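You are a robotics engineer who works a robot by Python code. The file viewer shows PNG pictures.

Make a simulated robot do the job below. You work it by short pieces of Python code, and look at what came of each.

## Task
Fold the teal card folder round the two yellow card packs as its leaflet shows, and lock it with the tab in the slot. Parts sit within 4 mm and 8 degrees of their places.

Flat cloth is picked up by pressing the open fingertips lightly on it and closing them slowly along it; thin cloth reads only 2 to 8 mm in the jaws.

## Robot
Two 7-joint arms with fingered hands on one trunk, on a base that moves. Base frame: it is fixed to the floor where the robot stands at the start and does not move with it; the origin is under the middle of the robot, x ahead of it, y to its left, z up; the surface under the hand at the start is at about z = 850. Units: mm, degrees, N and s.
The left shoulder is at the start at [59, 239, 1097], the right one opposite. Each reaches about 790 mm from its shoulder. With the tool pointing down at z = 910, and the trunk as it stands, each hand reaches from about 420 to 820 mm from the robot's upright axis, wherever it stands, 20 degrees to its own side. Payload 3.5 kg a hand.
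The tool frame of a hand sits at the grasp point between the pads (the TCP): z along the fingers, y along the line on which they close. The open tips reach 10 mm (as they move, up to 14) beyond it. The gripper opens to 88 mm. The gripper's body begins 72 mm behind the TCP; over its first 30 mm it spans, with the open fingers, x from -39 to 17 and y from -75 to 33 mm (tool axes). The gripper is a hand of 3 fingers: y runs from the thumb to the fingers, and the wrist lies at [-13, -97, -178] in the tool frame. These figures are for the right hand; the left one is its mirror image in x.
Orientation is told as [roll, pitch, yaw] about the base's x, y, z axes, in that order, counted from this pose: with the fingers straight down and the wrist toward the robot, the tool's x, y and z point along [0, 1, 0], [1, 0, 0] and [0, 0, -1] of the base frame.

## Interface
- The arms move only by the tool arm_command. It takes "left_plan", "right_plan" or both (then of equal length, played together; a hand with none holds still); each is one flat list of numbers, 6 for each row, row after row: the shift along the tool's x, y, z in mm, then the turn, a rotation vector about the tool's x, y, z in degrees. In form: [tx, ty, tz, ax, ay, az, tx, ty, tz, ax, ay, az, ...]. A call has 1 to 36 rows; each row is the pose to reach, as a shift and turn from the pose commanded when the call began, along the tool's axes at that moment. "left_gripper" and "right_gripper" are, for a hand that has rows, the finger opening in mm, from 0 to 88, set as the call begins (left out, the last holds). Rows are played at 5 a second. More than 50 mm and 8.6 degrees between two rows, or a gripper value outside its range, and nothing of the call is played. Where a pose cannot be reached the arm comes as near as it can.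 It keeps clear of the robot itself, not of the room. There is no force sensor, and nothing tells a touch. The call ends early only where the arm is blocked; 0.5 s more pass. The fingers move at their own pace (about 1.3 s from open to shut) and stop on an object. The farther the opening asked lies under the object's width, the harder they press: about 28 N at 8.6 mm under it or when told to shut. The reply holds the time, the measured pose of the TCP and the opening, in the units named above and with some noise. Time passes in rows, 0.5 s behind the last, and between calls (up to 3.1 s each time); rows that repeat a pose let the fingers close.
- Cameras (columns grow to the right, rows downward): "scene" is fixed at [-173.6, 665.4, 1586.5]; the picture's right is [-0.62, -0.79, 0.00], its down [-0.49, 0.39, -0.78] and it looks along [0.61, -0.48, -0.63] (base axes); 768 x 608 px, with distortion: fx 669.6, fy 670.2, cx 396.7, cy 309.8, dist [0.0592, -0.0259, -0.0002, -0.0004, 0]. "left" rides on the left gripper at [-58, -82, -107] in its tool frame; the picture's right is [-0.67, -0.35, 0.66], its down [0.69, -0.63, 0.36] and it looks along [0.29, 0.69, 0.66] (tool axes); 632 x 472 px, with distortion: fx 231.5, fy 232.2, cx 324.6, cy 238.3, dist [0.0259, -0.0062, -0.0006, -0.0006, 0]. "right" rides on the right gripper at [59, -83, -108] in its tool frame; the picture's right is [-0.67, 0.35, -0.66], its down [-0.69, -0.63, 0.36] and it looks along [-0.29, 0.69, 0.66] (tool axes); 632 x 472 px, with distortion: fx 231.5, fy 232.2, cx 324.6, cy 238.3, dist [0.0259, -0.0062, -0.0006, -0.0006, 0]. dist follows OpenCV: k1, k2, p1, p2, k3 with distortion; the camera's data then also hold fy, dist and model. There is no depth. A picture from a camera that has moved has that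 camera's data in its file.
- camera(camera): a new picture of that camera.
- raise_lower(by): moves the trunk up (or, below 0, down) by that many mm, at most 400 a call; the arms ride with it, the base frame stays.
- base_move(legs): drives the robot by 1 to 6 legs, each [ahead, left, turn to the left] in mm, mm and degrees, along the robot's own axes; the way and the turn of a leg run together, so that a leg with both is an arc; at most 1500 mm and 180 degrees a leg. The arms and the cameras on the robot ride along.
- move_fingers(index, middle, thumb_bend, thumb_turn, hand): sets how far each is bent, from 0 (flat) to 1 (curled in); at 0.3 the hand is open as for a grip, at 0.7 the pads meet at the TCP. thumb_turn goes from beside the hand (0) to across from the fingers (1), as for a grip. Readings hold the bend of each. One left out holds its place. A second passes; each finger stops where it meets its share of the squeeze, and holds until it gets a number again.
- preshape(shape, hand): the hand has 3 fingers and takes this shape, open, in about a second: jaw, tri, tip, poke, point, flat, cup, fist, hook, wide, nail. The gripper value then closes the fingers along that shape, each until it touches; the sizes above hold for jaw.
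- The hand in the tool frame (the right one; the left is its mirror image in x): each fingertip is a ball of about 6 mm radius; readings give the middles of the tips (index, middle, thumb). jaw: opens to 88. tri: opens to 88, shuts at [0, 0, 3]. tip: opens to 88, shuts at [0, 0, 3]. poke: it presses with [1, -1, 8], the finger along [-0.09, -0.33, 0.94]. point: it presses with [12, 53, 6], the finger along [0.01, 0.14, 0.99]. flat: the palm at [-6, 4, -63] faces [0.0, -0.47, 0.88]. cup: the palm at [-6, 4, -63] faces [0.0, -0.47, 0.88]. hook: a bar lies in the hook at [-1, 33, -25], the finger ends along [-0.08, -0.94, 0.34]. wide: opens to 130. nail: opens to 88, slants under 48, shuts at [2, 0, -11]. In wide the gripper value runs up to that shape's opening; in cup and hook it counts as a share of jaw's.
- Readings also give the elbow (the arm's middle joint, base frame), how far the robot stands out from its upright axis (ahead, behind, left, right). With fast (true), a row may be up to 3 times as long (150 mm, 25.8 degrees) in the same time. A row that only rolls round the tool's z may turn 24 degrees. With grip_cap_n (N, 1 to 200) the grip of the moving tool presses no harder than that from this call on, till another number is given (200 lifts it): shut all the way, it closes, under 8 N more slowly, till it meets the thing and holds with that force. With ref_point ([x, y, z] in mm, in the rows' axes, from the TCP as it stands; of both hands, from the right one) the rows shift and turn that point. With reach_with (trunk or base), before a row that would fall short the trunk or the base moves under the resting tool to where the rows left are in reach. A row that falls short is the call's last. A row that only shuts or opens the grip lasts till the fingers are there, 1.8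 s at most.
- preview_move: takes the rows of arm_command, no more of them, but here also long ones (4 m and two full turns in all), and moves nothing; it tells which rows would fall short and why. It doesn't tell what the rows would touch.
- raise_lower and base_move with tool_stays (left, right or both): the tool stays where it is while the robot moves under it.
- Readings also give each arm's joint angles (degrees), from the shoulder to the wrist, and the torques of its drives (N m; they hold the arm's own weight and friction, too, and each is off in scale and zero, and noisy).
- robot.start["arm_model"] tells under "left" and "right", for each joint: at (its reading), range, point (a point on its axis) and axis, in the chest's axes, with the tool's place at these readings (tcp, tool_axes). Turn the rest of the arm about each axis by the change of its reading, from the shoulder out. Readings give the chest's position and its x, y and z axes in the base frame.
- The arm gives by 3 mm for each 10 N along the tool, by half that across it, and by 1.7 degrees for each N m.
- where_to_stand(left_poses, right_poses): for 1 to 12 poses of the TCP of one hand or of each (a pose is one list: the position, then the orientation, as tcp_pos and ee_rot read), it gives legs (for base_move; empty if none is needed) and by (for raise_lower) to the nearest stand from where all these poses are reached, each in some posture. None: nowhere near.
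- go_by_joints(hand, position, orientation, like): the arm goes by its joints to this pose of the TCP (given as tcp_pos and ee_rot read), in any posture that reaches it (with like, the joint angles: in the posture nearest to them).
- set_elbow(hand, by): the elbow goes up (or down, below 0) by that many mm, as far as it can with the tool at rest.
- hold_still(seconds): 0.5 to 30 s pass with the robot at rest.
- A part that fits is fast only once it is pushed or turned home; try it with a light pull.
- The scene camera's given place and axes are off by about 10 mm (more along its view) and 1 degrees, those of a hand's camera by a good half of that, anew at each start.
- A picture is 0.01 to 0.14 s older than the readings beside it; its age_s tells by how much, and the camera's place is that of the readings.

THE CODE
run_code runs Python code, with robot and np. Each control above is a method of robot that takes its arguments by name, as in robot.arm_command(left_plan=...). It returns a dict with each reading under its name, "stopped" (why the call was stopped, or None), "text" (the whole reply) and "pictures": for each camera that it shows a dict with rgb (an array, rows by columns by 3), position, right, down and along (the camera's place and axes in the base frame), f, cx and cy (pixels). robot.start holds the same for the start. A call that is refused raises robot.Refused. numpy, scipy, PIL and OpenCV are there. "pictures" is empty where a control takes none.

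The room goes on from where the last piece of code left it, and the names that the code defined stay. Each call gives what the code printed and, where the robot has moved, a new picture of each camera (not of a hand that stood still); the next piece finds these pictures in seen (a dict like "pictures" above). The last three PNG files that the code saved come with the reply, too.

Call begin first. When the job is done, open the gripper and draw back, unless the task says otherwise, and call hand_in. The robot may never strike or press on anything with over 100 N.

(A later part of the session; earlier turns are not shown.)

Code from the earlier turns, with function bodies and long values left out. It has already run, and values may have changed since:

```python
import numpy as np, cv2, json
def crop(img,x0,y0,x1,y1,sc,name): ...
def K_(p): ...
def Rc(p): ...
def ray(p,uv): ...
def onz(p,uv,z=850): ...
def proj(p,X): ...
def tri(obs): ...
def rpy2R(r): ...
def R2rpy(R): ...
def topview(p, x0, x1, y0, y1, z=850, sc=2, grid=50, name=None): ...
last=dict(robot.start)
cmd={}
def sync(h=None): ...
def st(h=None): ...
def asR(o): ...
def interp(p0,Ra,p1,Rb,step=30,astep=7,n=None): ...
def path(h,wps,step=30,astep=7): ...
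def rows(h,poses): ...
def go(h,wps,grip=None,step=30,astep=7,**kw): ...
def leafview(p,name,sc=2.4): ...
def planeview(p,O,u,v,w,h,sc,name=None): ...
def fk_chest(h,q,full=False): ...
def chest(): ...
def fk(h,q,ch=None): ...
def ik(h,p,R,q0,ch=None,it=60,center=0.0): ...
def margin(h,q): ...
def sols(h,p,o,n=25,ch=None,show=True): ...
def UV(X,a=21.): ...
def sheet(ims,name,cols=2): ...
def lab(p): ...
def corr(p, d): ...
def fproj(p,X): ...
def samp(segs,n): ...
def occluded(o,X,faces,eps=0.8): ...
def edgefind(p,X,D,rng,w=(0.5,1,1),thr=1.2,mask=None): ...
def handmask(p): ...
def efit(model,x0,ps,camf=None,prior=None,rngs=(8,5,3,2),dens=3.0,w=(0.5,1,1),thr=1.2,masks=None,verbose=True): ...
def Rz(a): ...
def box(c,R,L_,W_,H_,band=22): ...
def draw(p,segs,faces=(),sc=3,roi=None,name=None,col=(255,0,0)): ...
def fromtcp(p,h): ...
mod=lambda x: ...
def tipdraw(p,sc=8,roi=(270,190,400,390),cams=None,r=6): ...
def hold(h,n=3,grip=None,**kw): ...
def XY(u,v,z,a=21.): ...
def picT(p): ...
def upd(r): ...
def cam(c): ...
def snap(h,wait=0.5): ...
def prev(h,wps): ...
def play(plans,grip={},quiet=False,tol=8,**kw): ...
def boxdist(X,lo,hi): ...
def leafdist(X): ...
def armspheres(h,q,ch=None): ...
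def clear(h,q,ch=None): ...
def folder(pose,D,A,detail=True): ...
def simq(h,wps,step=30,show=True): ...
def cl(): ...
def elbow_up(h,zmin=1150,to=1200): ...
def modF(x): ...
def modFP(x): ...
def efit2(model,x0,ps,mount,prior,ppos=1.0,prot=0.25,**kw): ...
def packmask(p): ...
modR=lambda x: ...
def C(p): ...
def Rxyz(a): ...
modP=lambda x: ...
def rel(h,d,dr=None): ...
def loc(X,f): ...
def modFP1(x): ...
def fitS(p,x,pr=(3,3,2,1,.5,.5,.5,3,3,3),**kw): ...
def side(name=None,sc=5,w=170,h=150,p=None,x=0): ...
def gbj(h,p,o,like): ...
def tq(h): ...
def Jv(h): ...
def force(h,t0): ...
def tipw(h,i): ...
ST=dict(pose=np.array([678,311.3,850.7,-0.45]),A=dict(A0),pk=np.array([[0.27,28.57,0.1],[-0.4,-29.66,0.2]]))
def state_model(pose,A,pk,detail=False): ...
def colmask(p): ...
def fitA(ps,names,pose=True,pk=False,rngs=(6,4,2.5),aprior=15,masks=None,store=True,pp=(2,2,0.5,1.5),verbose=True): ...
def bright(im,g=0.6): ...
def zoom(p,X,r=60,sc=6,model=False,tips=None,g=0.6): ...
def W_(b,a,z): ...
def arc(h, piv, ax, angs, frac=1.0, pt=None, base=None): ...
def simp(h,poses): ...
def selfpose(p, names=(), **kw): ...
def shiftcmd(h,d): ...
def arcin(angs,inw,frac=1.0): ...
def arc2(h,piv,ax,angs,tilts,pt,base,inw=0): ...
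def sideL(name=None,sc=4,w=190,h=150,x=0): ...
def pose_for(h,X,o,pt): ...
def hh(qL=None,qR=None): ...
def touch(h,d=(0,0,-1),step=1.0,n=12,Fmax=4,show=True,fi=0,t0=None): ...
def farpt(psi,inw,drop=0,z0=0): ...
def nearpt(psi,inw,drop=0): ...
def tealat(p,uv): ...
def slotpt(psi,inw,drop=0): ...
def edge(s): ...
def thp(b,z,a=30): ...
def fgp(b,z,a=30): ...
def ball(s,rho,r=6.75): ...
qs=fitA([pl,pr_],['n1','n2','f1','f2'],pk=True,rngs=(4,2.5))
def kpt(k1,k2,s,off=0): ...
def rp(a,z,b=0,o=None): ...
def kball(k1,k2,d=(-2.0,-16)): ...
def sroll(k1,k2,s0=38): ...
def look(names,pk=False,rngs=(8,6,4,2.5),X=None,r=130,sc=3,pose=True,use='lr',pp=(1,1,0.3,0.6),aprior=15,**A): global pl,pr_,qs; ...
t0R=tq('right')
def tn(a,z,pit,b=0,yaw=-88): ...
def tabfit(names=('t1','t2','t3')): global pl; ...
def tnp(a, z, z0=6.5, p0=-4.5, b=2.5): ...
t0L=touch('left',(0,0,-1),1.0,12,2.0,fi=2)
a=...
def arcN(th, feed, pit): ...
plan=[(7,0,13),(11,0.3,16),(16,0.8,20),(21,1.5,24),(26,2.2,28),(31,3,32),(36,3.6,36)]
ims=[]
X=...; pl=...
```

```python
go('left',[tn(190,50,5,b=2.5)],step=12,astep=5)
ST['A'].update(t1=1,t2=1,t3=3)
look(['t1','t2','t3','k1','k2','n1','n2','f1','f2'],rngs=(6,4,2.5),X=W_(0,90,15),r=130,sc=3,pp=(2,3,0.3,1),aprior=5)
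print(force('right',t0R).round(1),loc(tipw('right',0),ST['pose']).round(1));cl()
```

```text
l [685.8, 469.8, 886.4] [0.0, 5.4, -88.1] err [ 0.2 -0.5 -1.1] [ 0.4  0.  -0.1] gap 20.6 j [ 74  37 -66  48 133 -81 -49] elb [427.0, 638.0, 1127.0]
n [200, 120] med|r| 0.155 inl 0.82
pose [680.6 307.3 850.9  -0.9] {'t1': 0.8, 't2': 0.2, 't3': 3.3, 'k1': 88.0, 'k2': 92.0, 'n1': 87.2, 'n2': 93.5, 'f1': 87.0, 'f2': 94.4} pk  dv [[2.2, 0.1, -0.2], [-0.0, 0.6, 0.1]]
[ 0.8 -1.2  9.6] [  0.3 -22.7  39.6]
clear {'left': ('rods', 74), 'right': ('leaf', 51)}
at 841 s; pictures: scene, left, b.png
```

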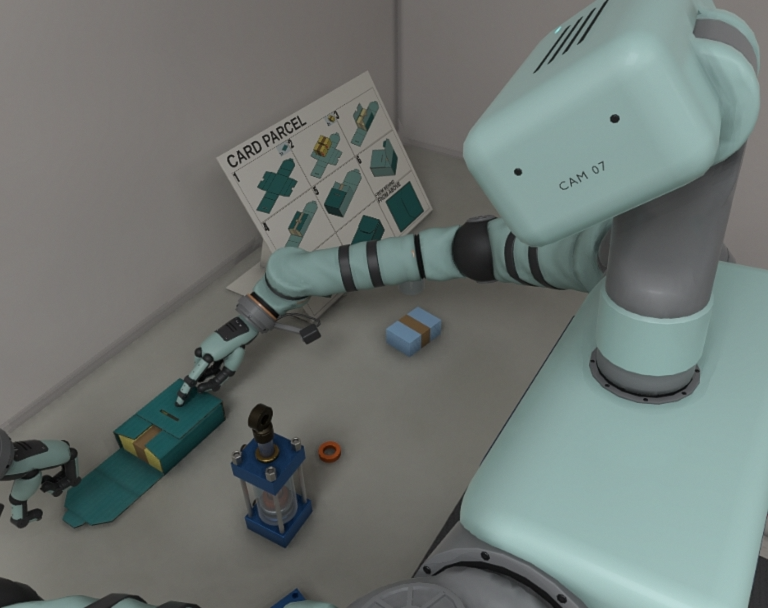

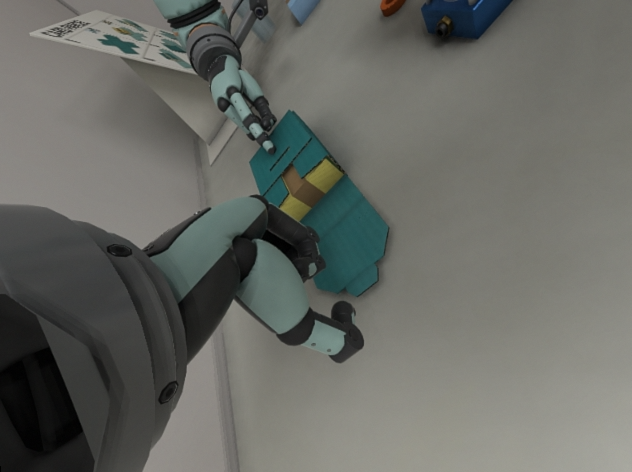

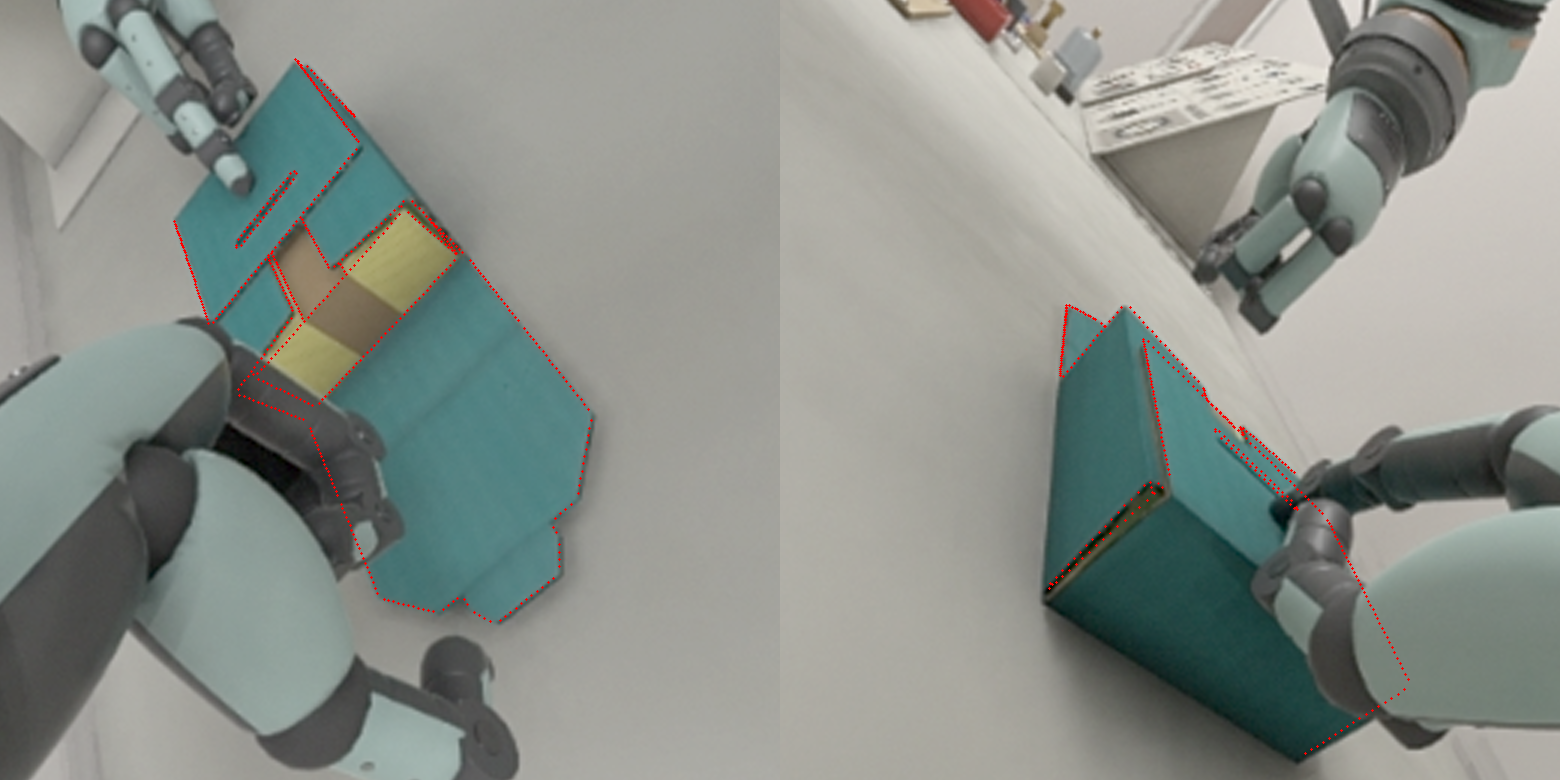

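```python
upd(robot.preshape(shape='nail',hand='left'))
hold('left',8,grip=34,grip_cap_n=20,quiet=True)
T=np.array(last['left_fingertips']);print(T,last['left_bend'])
thN=T[2].copy()
go('left',[tn(180,12,-6,b=2.0)],step=8)
t0L=touch('left',(0,0,-1),1.0,12,1.2,fi=2,show=False)
z0=loc(cmd['left'][0]+cmd['left'][1]@thN,ST['pose'])[2];print(z0,force('left',t0L).round(1))
ims=[]
for a in (176,174,173,172,171,170,169,168,167):
    go('left',[tn(a,z0,-6,b=2.0)],step=1,quiet=True);hold('left',1,quiet=True);F=force('left',t0L)
    x,tips=tabfit(())
    print(a,F.round(1),round(F[1]-0.46*F[2],1),x.round(1),tips[2],tips[0],last['left_fingertips'][2])
    ims.append(zoom(pl,W_(0,160,3),r=50,sc=4))
    if F[1]-0.46*F[2]>1.6: break
aC=a
sheet(ims,'b.png',4)
```

```text
[[ -0.6  23.1 -10.8]
 [  7.4  -3.  -40.4]
 [  0.5 -23.2 -11.3]] [0.64, 0.93, 0.44, 1.0]
l [685.0, 463.0, 853.9] [0.0, -5.7, -88.1] err [-0.7 -0.  -0.2] [ 0.3  0.  -0.1] gap 33.1 j [ 68  33 -58  38 140 -82 -62] elb [419.0, 626.0, 1092.0]
5.0 [-0.1  0.1  3.4]
176 [-0.6  1.6  4.2] -0.3 [678.2 307.  850.   -1.1] [ -0.2 178.4   6.3] [  3.4 131.3   9.1] [-1.7, -24.2, -12.5]
174 [0.2 2.  4.3] 0.1 [679.1 306.5 850.8  -1.2] [  0.6 174.6   5.2] [  3.4 128.7   9. ] [-1.1, -23.0, -11.4]
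173 [1.  1.7 4.4] -0.3 [679.  305.9 849.8  -1.1] [  0.4 174.2   4.3] [  3.4 127.5   9. ] [-1.2, -23.9, -10.6]
172 [0.2 0.6 3.4] -0.9 [679.1 307.1 850.4  -1.2] [  0.9 173.4   5.4] [  3.6 126.6   8.7] [-0.9, -23.9, -12.1]
171 [0.9 1.4 4. ] -0.5 [680.1 305.9 849.7  -1.1] [  0.5 173.    4.7] [  3.3 126.2   9.4] [-1.0, -24.1, -10.6]
170 [0.4 3.4 4.7] 1.2 [680.1 306.2 849.6  -1.1] [  0.6 172.3   4.8] [  3.4 125.4   9.5] [-1.0, -24.1, -10.6]
169 [2.  5.5 4.9] 3.2 [680.3 307.1 851.7  -1.1] [  0.4 172.5   4.7] [  3.5 124.7   9.4] [-1.3, -25.1, -10.7]
at 861 s; pictures: scene, right, left, b.png
```

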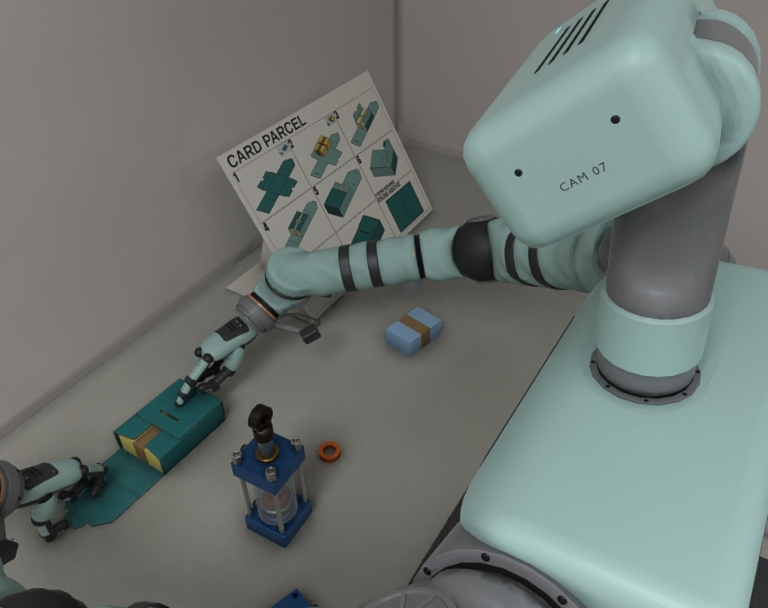

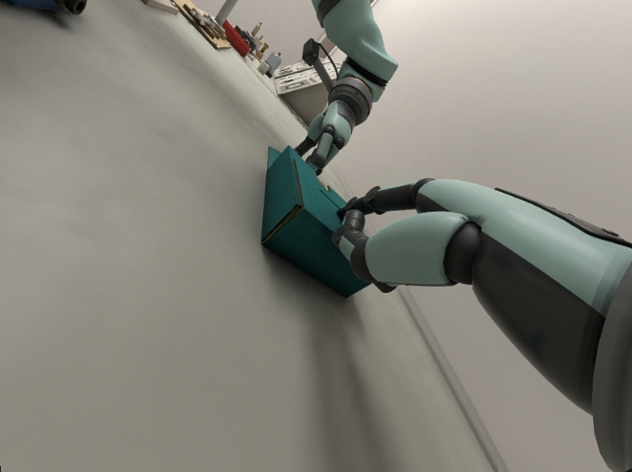

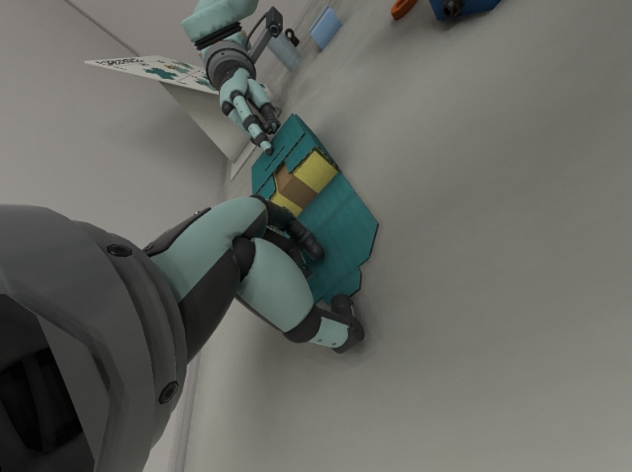

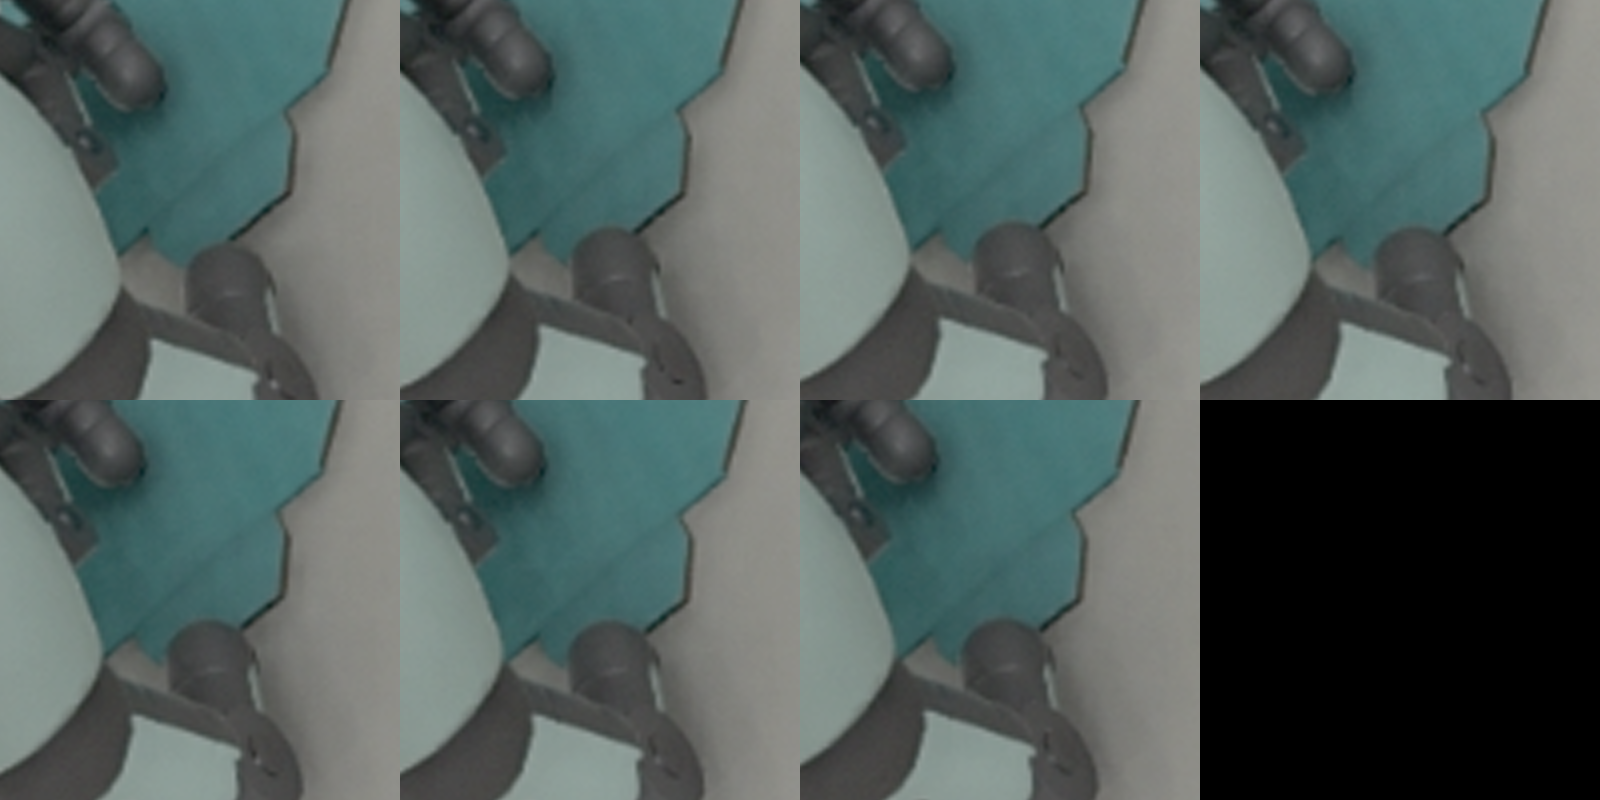

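```python
def tabp(th,feed=0,zi=7.8):
    a=169+13.4*(np.cos(np.radians(th))-np.cos(np.radians(8)))-feed
    z=5.6+13.4*(np.sin(np.radians(th))-np.sin(np.radians(8)))
    return tn(a,z,np.degrees(np.arcsin((z-zi)/46.3))+0.6,b=2.0)
ims=[]
for th_ in (16,24,32,40,48,56):
    go('left',[tabp(th_)],step=1,astep=1.5,quiet=True);hold('left',1,quiet=True);F=force('left',t0L)
    ST['A'].update(t1=0,t2=0,t3=th_)
    x,tips=tabfit(('t3',))
    print(th_,F.round(1),x.round(1),tips[2],tips[0],last['left_fingertips'][2])
    ims.append(zoom(pl,W_(0,160,3),r=50,sc=4));ps=cam('scene');ims.append(zoom(ps,W_(0,160,3),r=50,sc=4))
    if F[1]<0.6: break
sheet(ims,'b.png',4)
```

```text
16 [-0.2  4.5  5.9] [679.3 304.8 850.2  -0.9   8.8] [ -0.  172.9   8.7] [  3.1 126.1   8. ] [-2.2, -24.1, -11.4]
24 [1.5 4.6 4.6] [678.2 304.2 850.6  -1.   18.6] [ -0.6 172.5  12.1] [  2.9 126.    8.3] [-2.2, -23.5, -12.2]
32 [-1.6  5.8  5. ] [679.1 304.6 849.6  -0.9 -99.1] [  0.1 172.8  12. ] [  3.6 125.4   7.9] [-1.9, -24.1, -11.1]
40 [1.  5.8 3.4] [679.  303.8 848.5  -0.9  26.5] [  0.  171.7  13.8] [  3.2 125.2   8.6] [-1.9, -24.1, -11.1]
48 [-0.3  7.   5.2] [679.4 304.4 849.7  -0.7  42.2] [  1.1 168.8  15.8] [  3.7 123.5   7.4] [-0.6, -23.2, -11.6]
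56 [-0.9  3.4  4.4] [679.4 305.3 850.   -0.8  50.9] [  1.2 168.2  17.1] [  3.9 120.5   8.4] [-0.7, -24.4, -10.9]
at 871 s; pictures: scene, right, left, b.png
```

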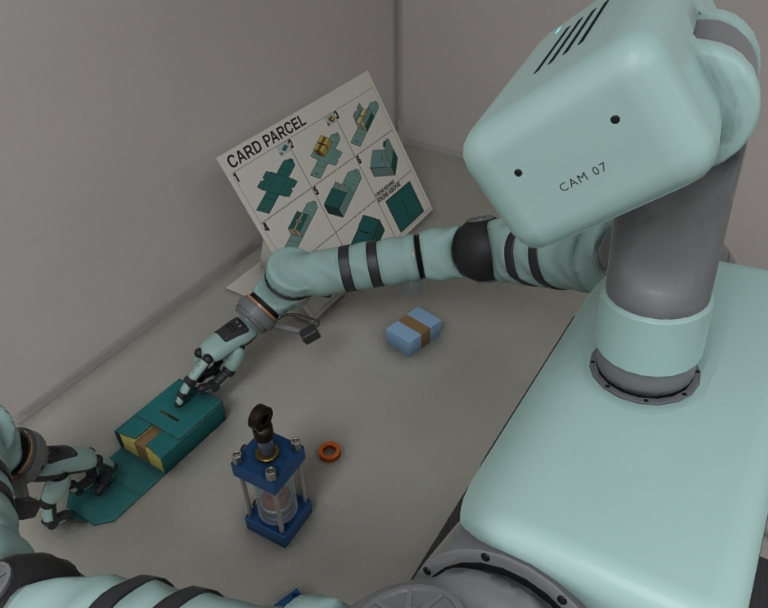

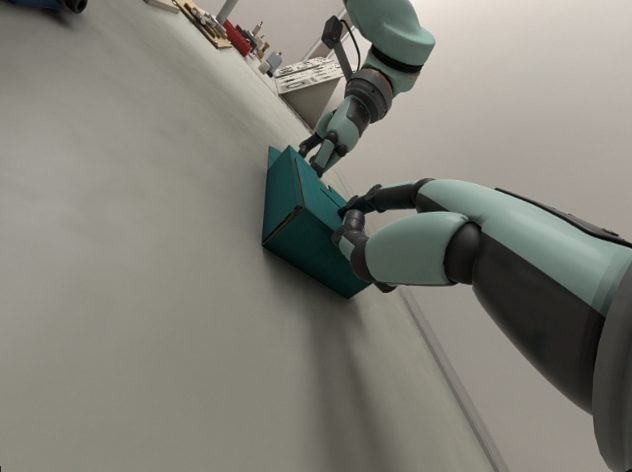

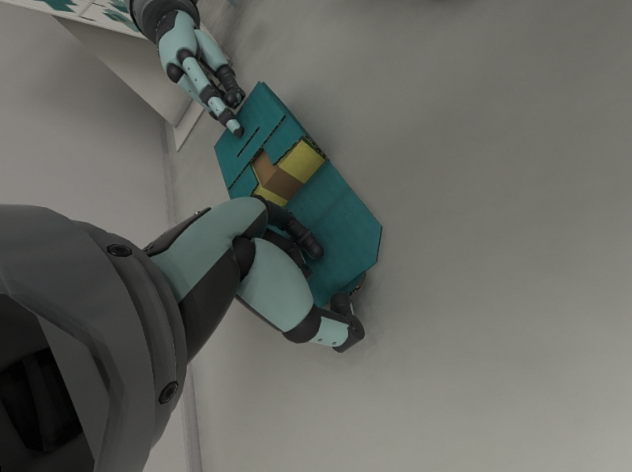

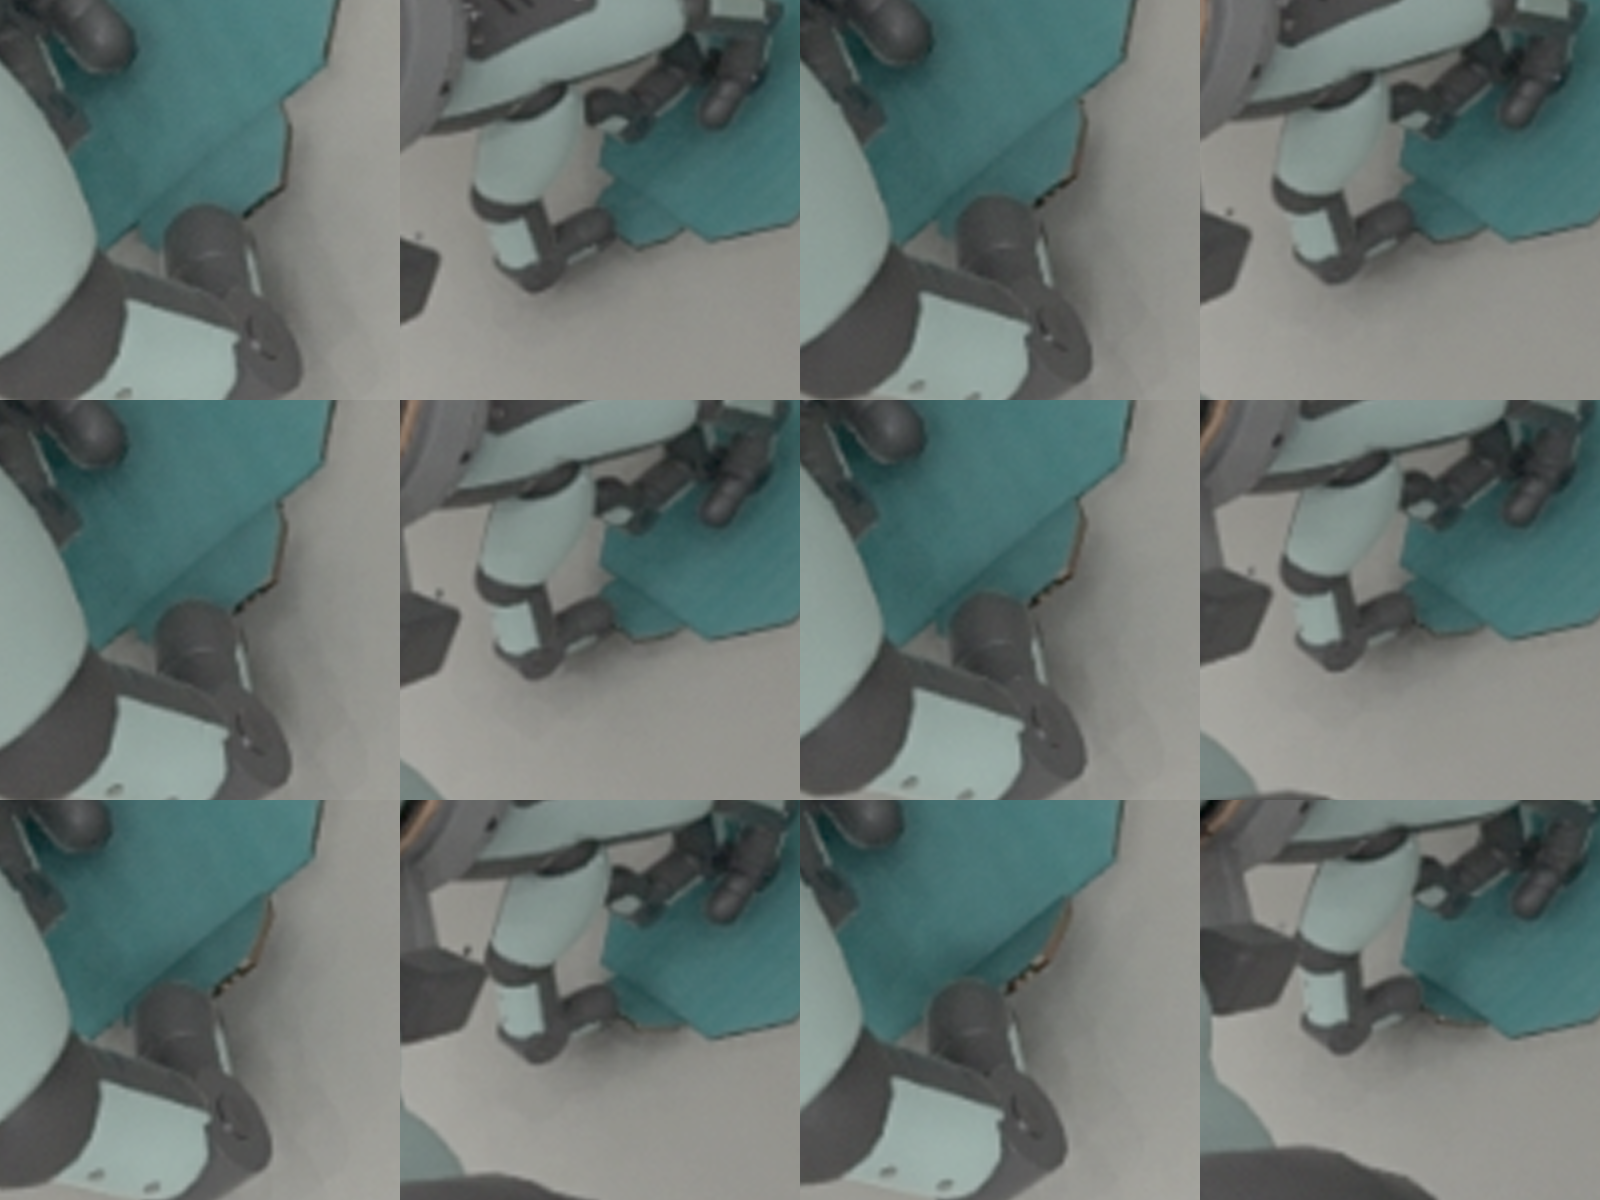

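```python
def tb(a,z,zi=8.8): return tn(a,z,np.degrees(np.arcsin((z-zi)/46.3))+0.6,b=2.0)
ims=[]
for th_,a,z in[(65,160.8,13.6),(80,158.1,14.0),(95,155.3,14.0)]:
    go('left',[tb(a,z)],step=1,astep=1.5,quiet=True);hold('left',1,quiet=True);F=force('left',t0L)
    ST['A'].update(t1=0,t2=0,t3=th_)
    x,tips=tabfit(('t3',))
    print(th_,F.round(1),x.round(1),tips[2],tips[0],last['left_fingertips'][2])
    ims.append(zoom(pl,W_(0,155,3),r=50,sc=5));ps=cam('scene');ims.append(zoom(ps,W_(0,155,3),r=50,sc=5))
sheet([ims[i] for i in(0,2,4,1,3,5)],'b.png',3)
```

```text
65 [-0.6  7.2  4. ] [679.1 303.3 848.6  -0.9  39.2] [  1.  169.1  15.5] [  3.9 121.9   8.7] [-1.2, -24.5, -10.9]
80 [0.7 7.6 4.1] [680.6 299.5 848.5  -0.6  38.9] [  0.7 168.3  15.8] [  3.4 122.4   8.9] [-1.1, -23.2, -10.8]
95 [1.5 9.7 6.4] [679.  298.8 847.9  -0.8  93.1] [  0.5 168.5  18.8] [  3.9 121.5  10.2] [-1.8, -24.5, -12.1]
at 877 s; pictures: scene, left, b.png
```

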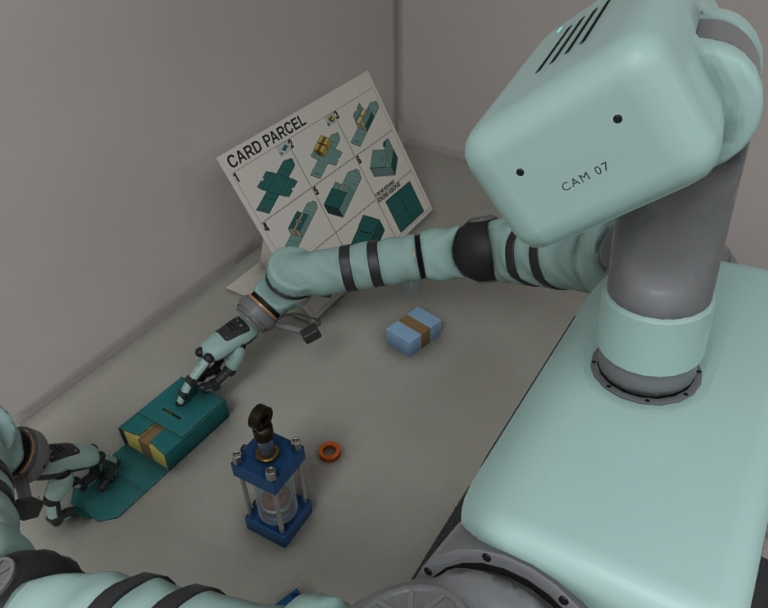

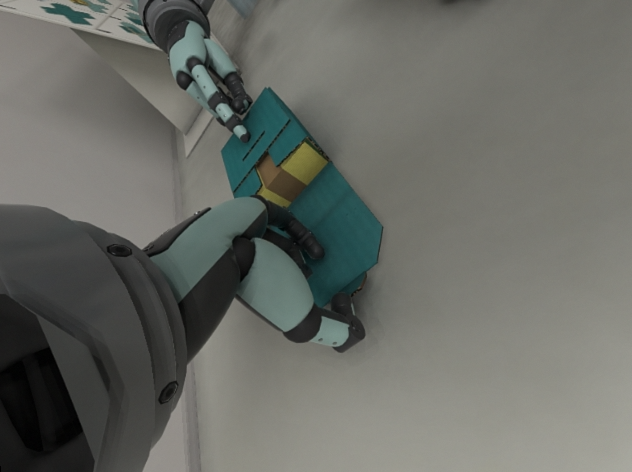

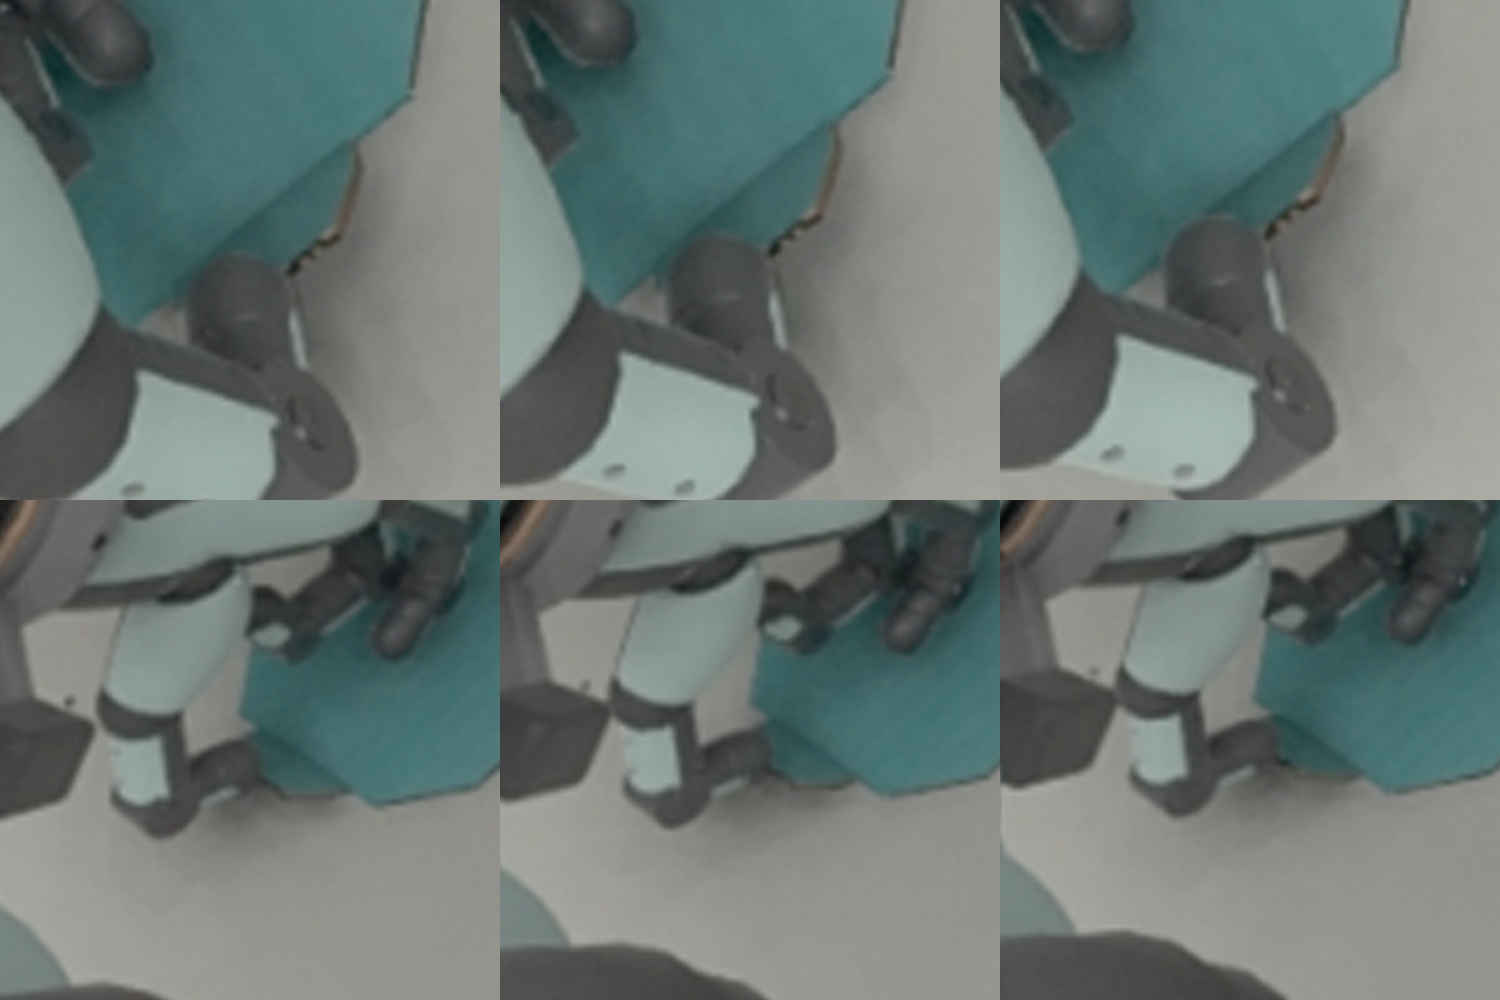

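```python
def tc2(th,pre=1.5,dz=0.3):
    return tb(159.8-pre+13.4*(np.cos(np.radians(th))-np.cos(np.radians(47))),14+dz+13.4*(np.sin(np.radians(th))-np.sin(np.radians(47))),zi=9.3)
ims=[]
for th_ in (49,60,70,80):
    go('left',[tc2(th_)],step=1,astep=1.5,quiet=True);hold('left',1,quiet=True);F=force('left',t0L)
    pl=snap('left',0)
    print(th_,F.round(1),loc(tipw('left',2),ST['pose']).round(1),last['left_fingertips'][2])
    ims.append(zoom(pl,W_(0,148,3),r=50,sc=4));ps=cam('scene');ims.append(zoom(ps,W_(0,148,3),r=50,sc=4))
    if F[1]>6.5 or F[1]<0.6: break
sheet(ims,'b.png',4)
```

```text
49 [-0.9  7.9  5.1] [ -0.1 159.3  15.6] [-1.2, -22.3, -12.4]
at 878 s; pictures: scene, right, b.png
```

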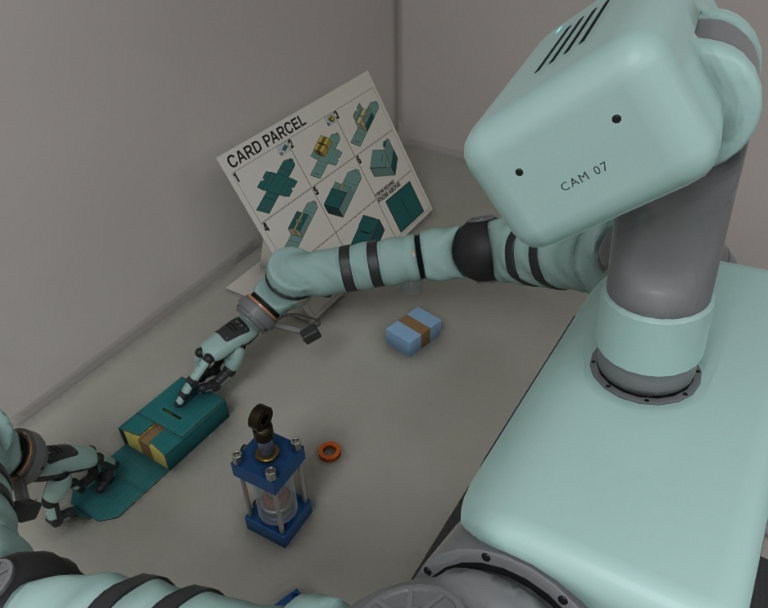

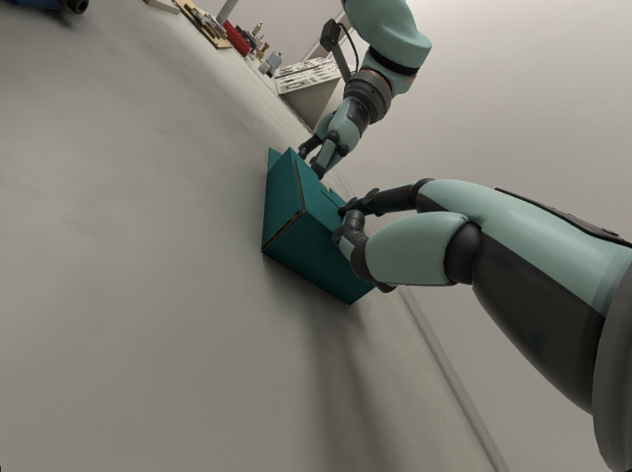

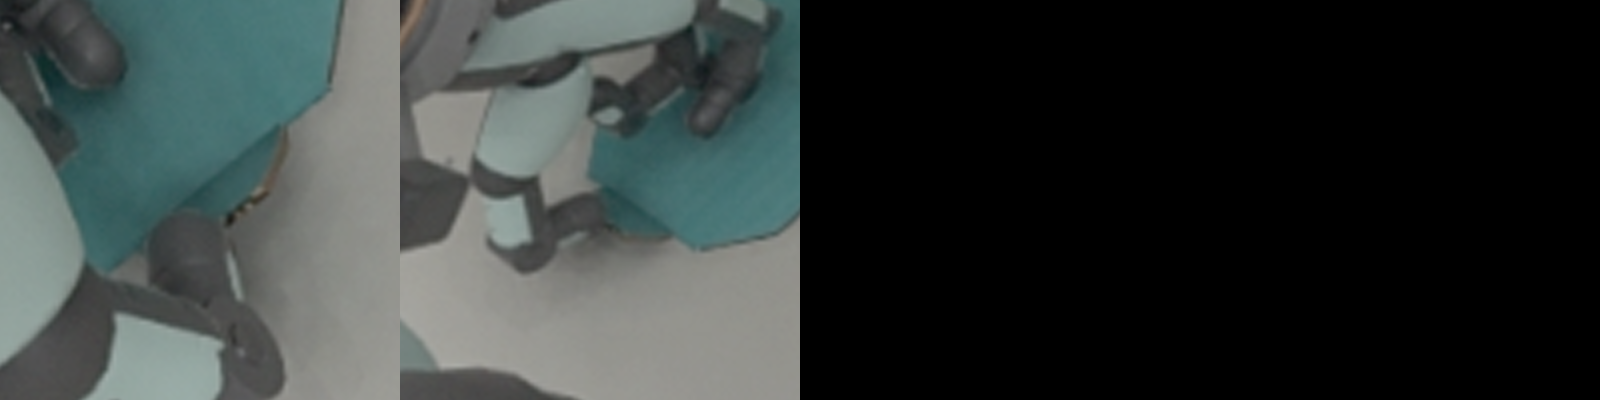

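```python
ims=[]
a=158.0
for z in (15.8,16.8,17.6):
    go('left',[tb(a,z,zi=9.3)],step=1,astep=1.5,quiet=True);hold('left',1,quiet=True);F=force('left',t0L)
    pl=snap('left',0)
    print(z,F.round(1),loc(tipw('left',2),ST['pose']).round(1),last['left_fingertips'][2])
    ims.append(zoom(pl,W_(0,148,3),r=50,sc=4));ps=cam('scene');ims.append(zoom(ps,W_(0,148,3),r=50,sc=4))
    if F[1]<4.0: break
zt=z
sheet(ims,'b.png',4)
```

```text
15.8 [-1.3  4.1  2.8] [  1.7 158.2  15.4] [-1.0, -23.2, -11.3]
16.8 [-0.3  2.4  1.1] [  0.9 156.8  16.3] [-0.8, -23.2, -11.4]
at 881 s; pictures: scene, b.png
```

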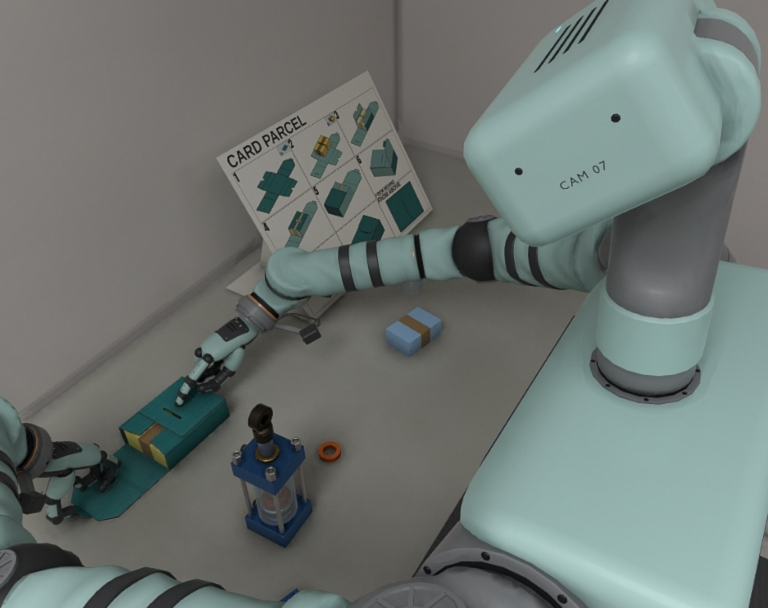

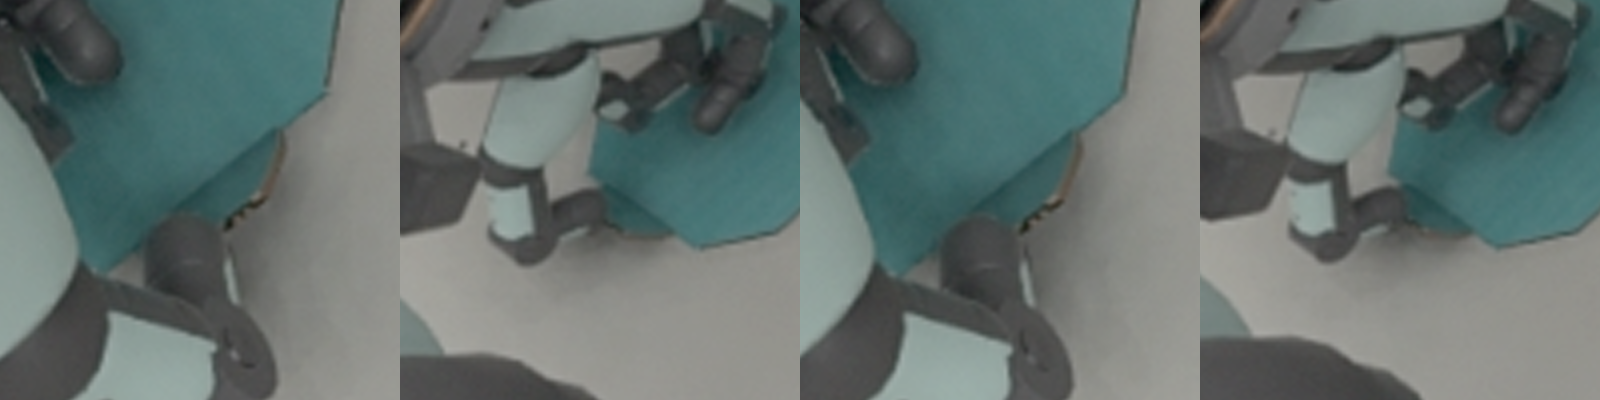

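```python
old=ST['pose'].copy();ST['pose'][1]=300.5
look(['t1','t2','t3','k1','k2'],rngs=(6,4,2.5),X=W_(0,90,15),r=130,sc=3,pp=(1,3,0.2,0.6),aprior=5,t1=0.5,t2=1,t3=48,k1=92,k2=88)
x,tc,tips=selfpose(pl,('t2','t3'));print(x.round(1),tips)
print('cmd',loc(cmd['left'][0]+cmd['left'][1]@thN,ST['pose']).round(1),loc(tipw('right',0),ST['pose']).round(1),force('right',t0R).round(1))
sheet([zoom(qs[0],W_(0,150,5),r=50,sc=8,model=True),zoom(qs[0],W_(0,0,35),r=50,sc=8,model=True)],'c.png',2)
```

```text
n [186, 117] med|r| 0.229 inl 0.85
pose [680.8 299.2 850.9  -1.1] {'t1': -0.6, 't2': -0.5, 't3': 48.6, 'k1': 98.4, 'k2': 80.6} pk  dv [[0.5, -0.1, -0.2], [1.0, -0.1, -0.1]]
[679.  297.8 850.7  -1.4  -1.8  49.5] [array([  3.3, 122.9,   7.3]), array([ 10.1, 144. ,  41.8]), array([  0.8, 168.1,  17.4])]
cmd [  1.  166.2  16.8] [  0.4 -17.2  39.3] [ 0.2 -2.   9.9]
at 882 s; pictures: scene, b.png, c.png
```

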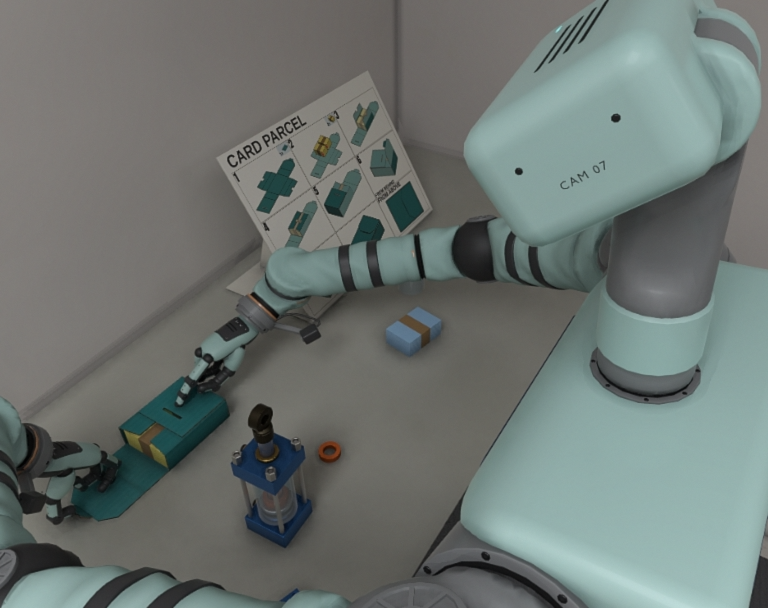

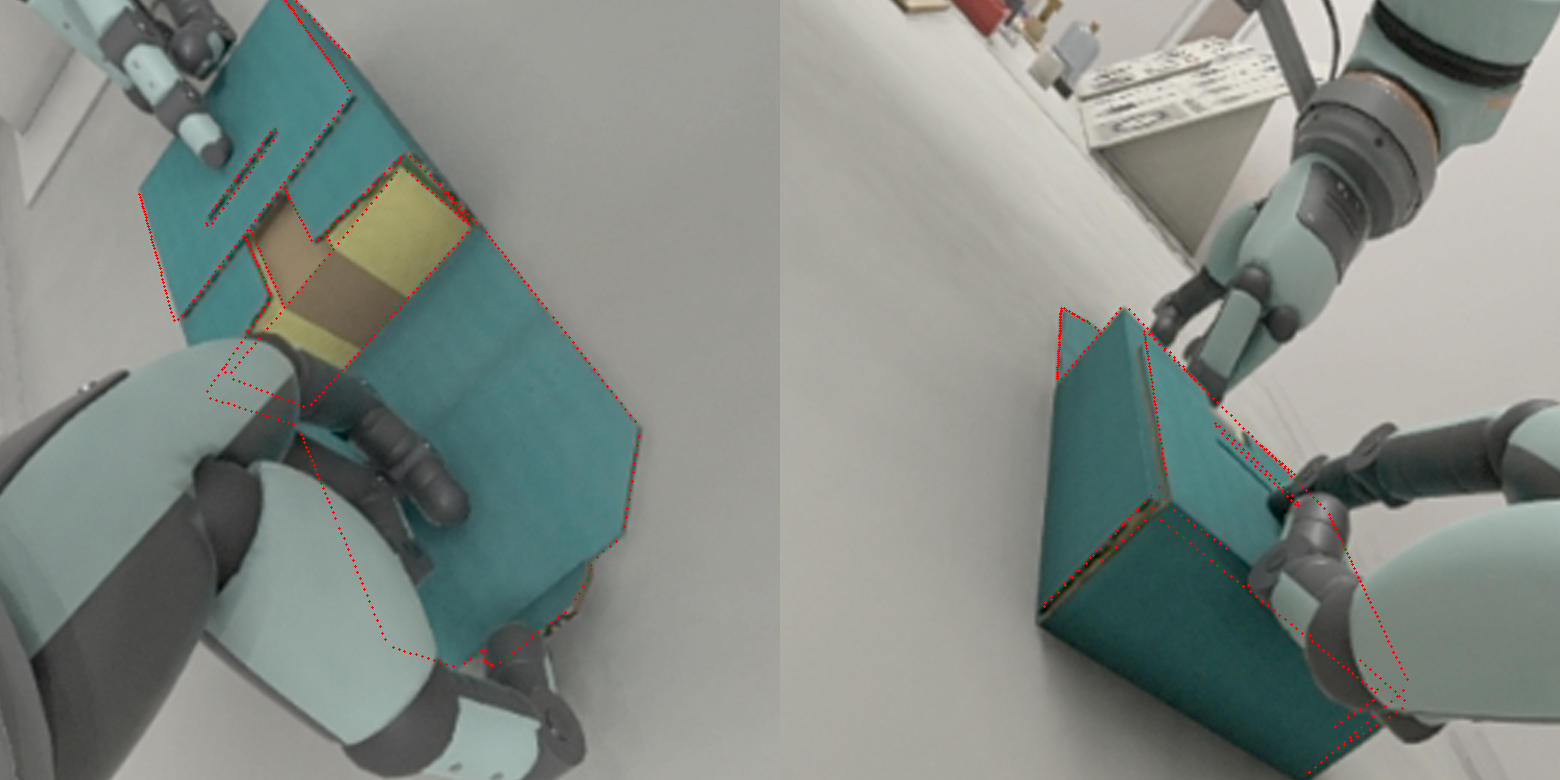

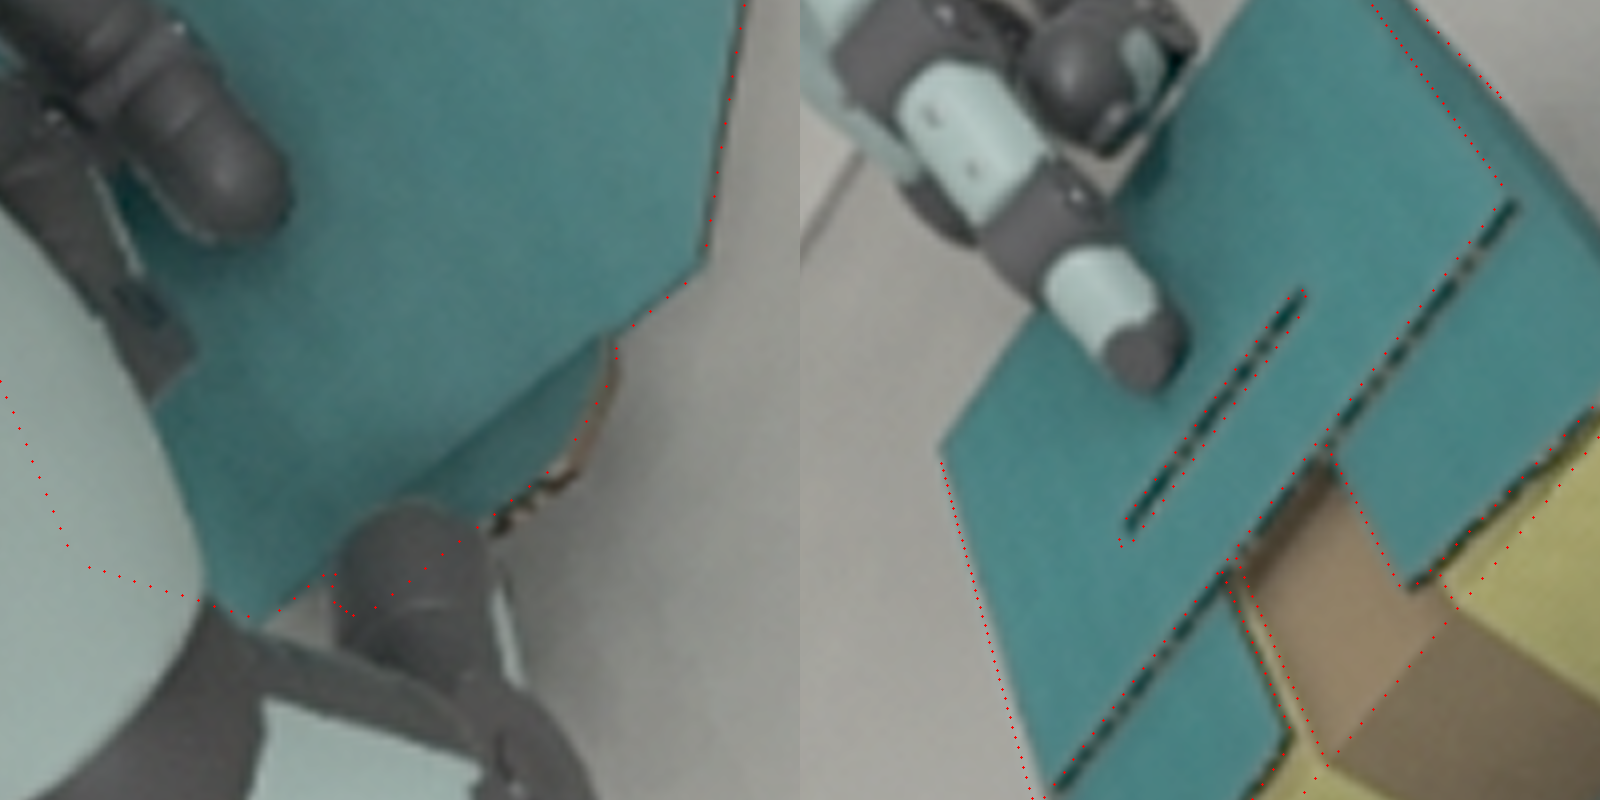

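```python
ST['A'].update(t1=0,t2=0,k1=94,k2=86)
go('left',[tb(172,15.5,zi=9.5),tb(179,12,zi=10.5),tb(179,6.3,zi=10.5)],step=2,astep=2,quiet=True);hold('left',1,quiet=True);t0L=tq('left')
ST['A']['t3']=27
x,tips=tabfit(('t2','t3'));print(x.round(1),tips)
im1=zoom(pl,W_(0,155,3),r=50,sc=6)
for a in (174,172.5,171.5,170.5,169.5,168.5):
    go('left',[tb(a,6.3,zi=10.0)],step=1,quiet=True);hold('left',1,quiet=True);F=force('left',t0L)
    x,tips=tabfit(('t3',));print(a,F.round(1),x.round(1),tips[2],tips[0])
    if F[1]>1.5: break
aC=a
sheet([im1,zoom(pl,W_(0,155,3),r=50,sc=6)],'b.png',2)
```

```text
[678.9 296.2 850.4  -1.2  -0.5  26.3] [array([  4.6, 134.2,   8.3]), array([ 10.8, 164.1,  36.1]), array([  2.3, 181.5,   6.3])]
174 [0.1 0.3 0.1] [678.6 295.6 849.8  -1.2 618.1] [  1.4 177.    6.7] [  3.5 131.2   8.9]
172.5 [-0.1  0.5  0.2] [678.1 296.6 850.1  -1.2  25.6] [  1.5 174.9   7.1] [  3.6 129.1   9.4]
171.5 [-1.   0.9  2.1] [678.7 296.3 850.9  -1.2 260.8] [  1.2 174.9   5.5] [  3.7 127.9   9. ]
170.5 [0.  2.9 1.3] [678.5 295.6 850.2  -1.2 258.2] [  1.2 173.4   7.4] [  3.9 127.    8.8]
at 890 s; pictures: scene, right, left, b.png
```

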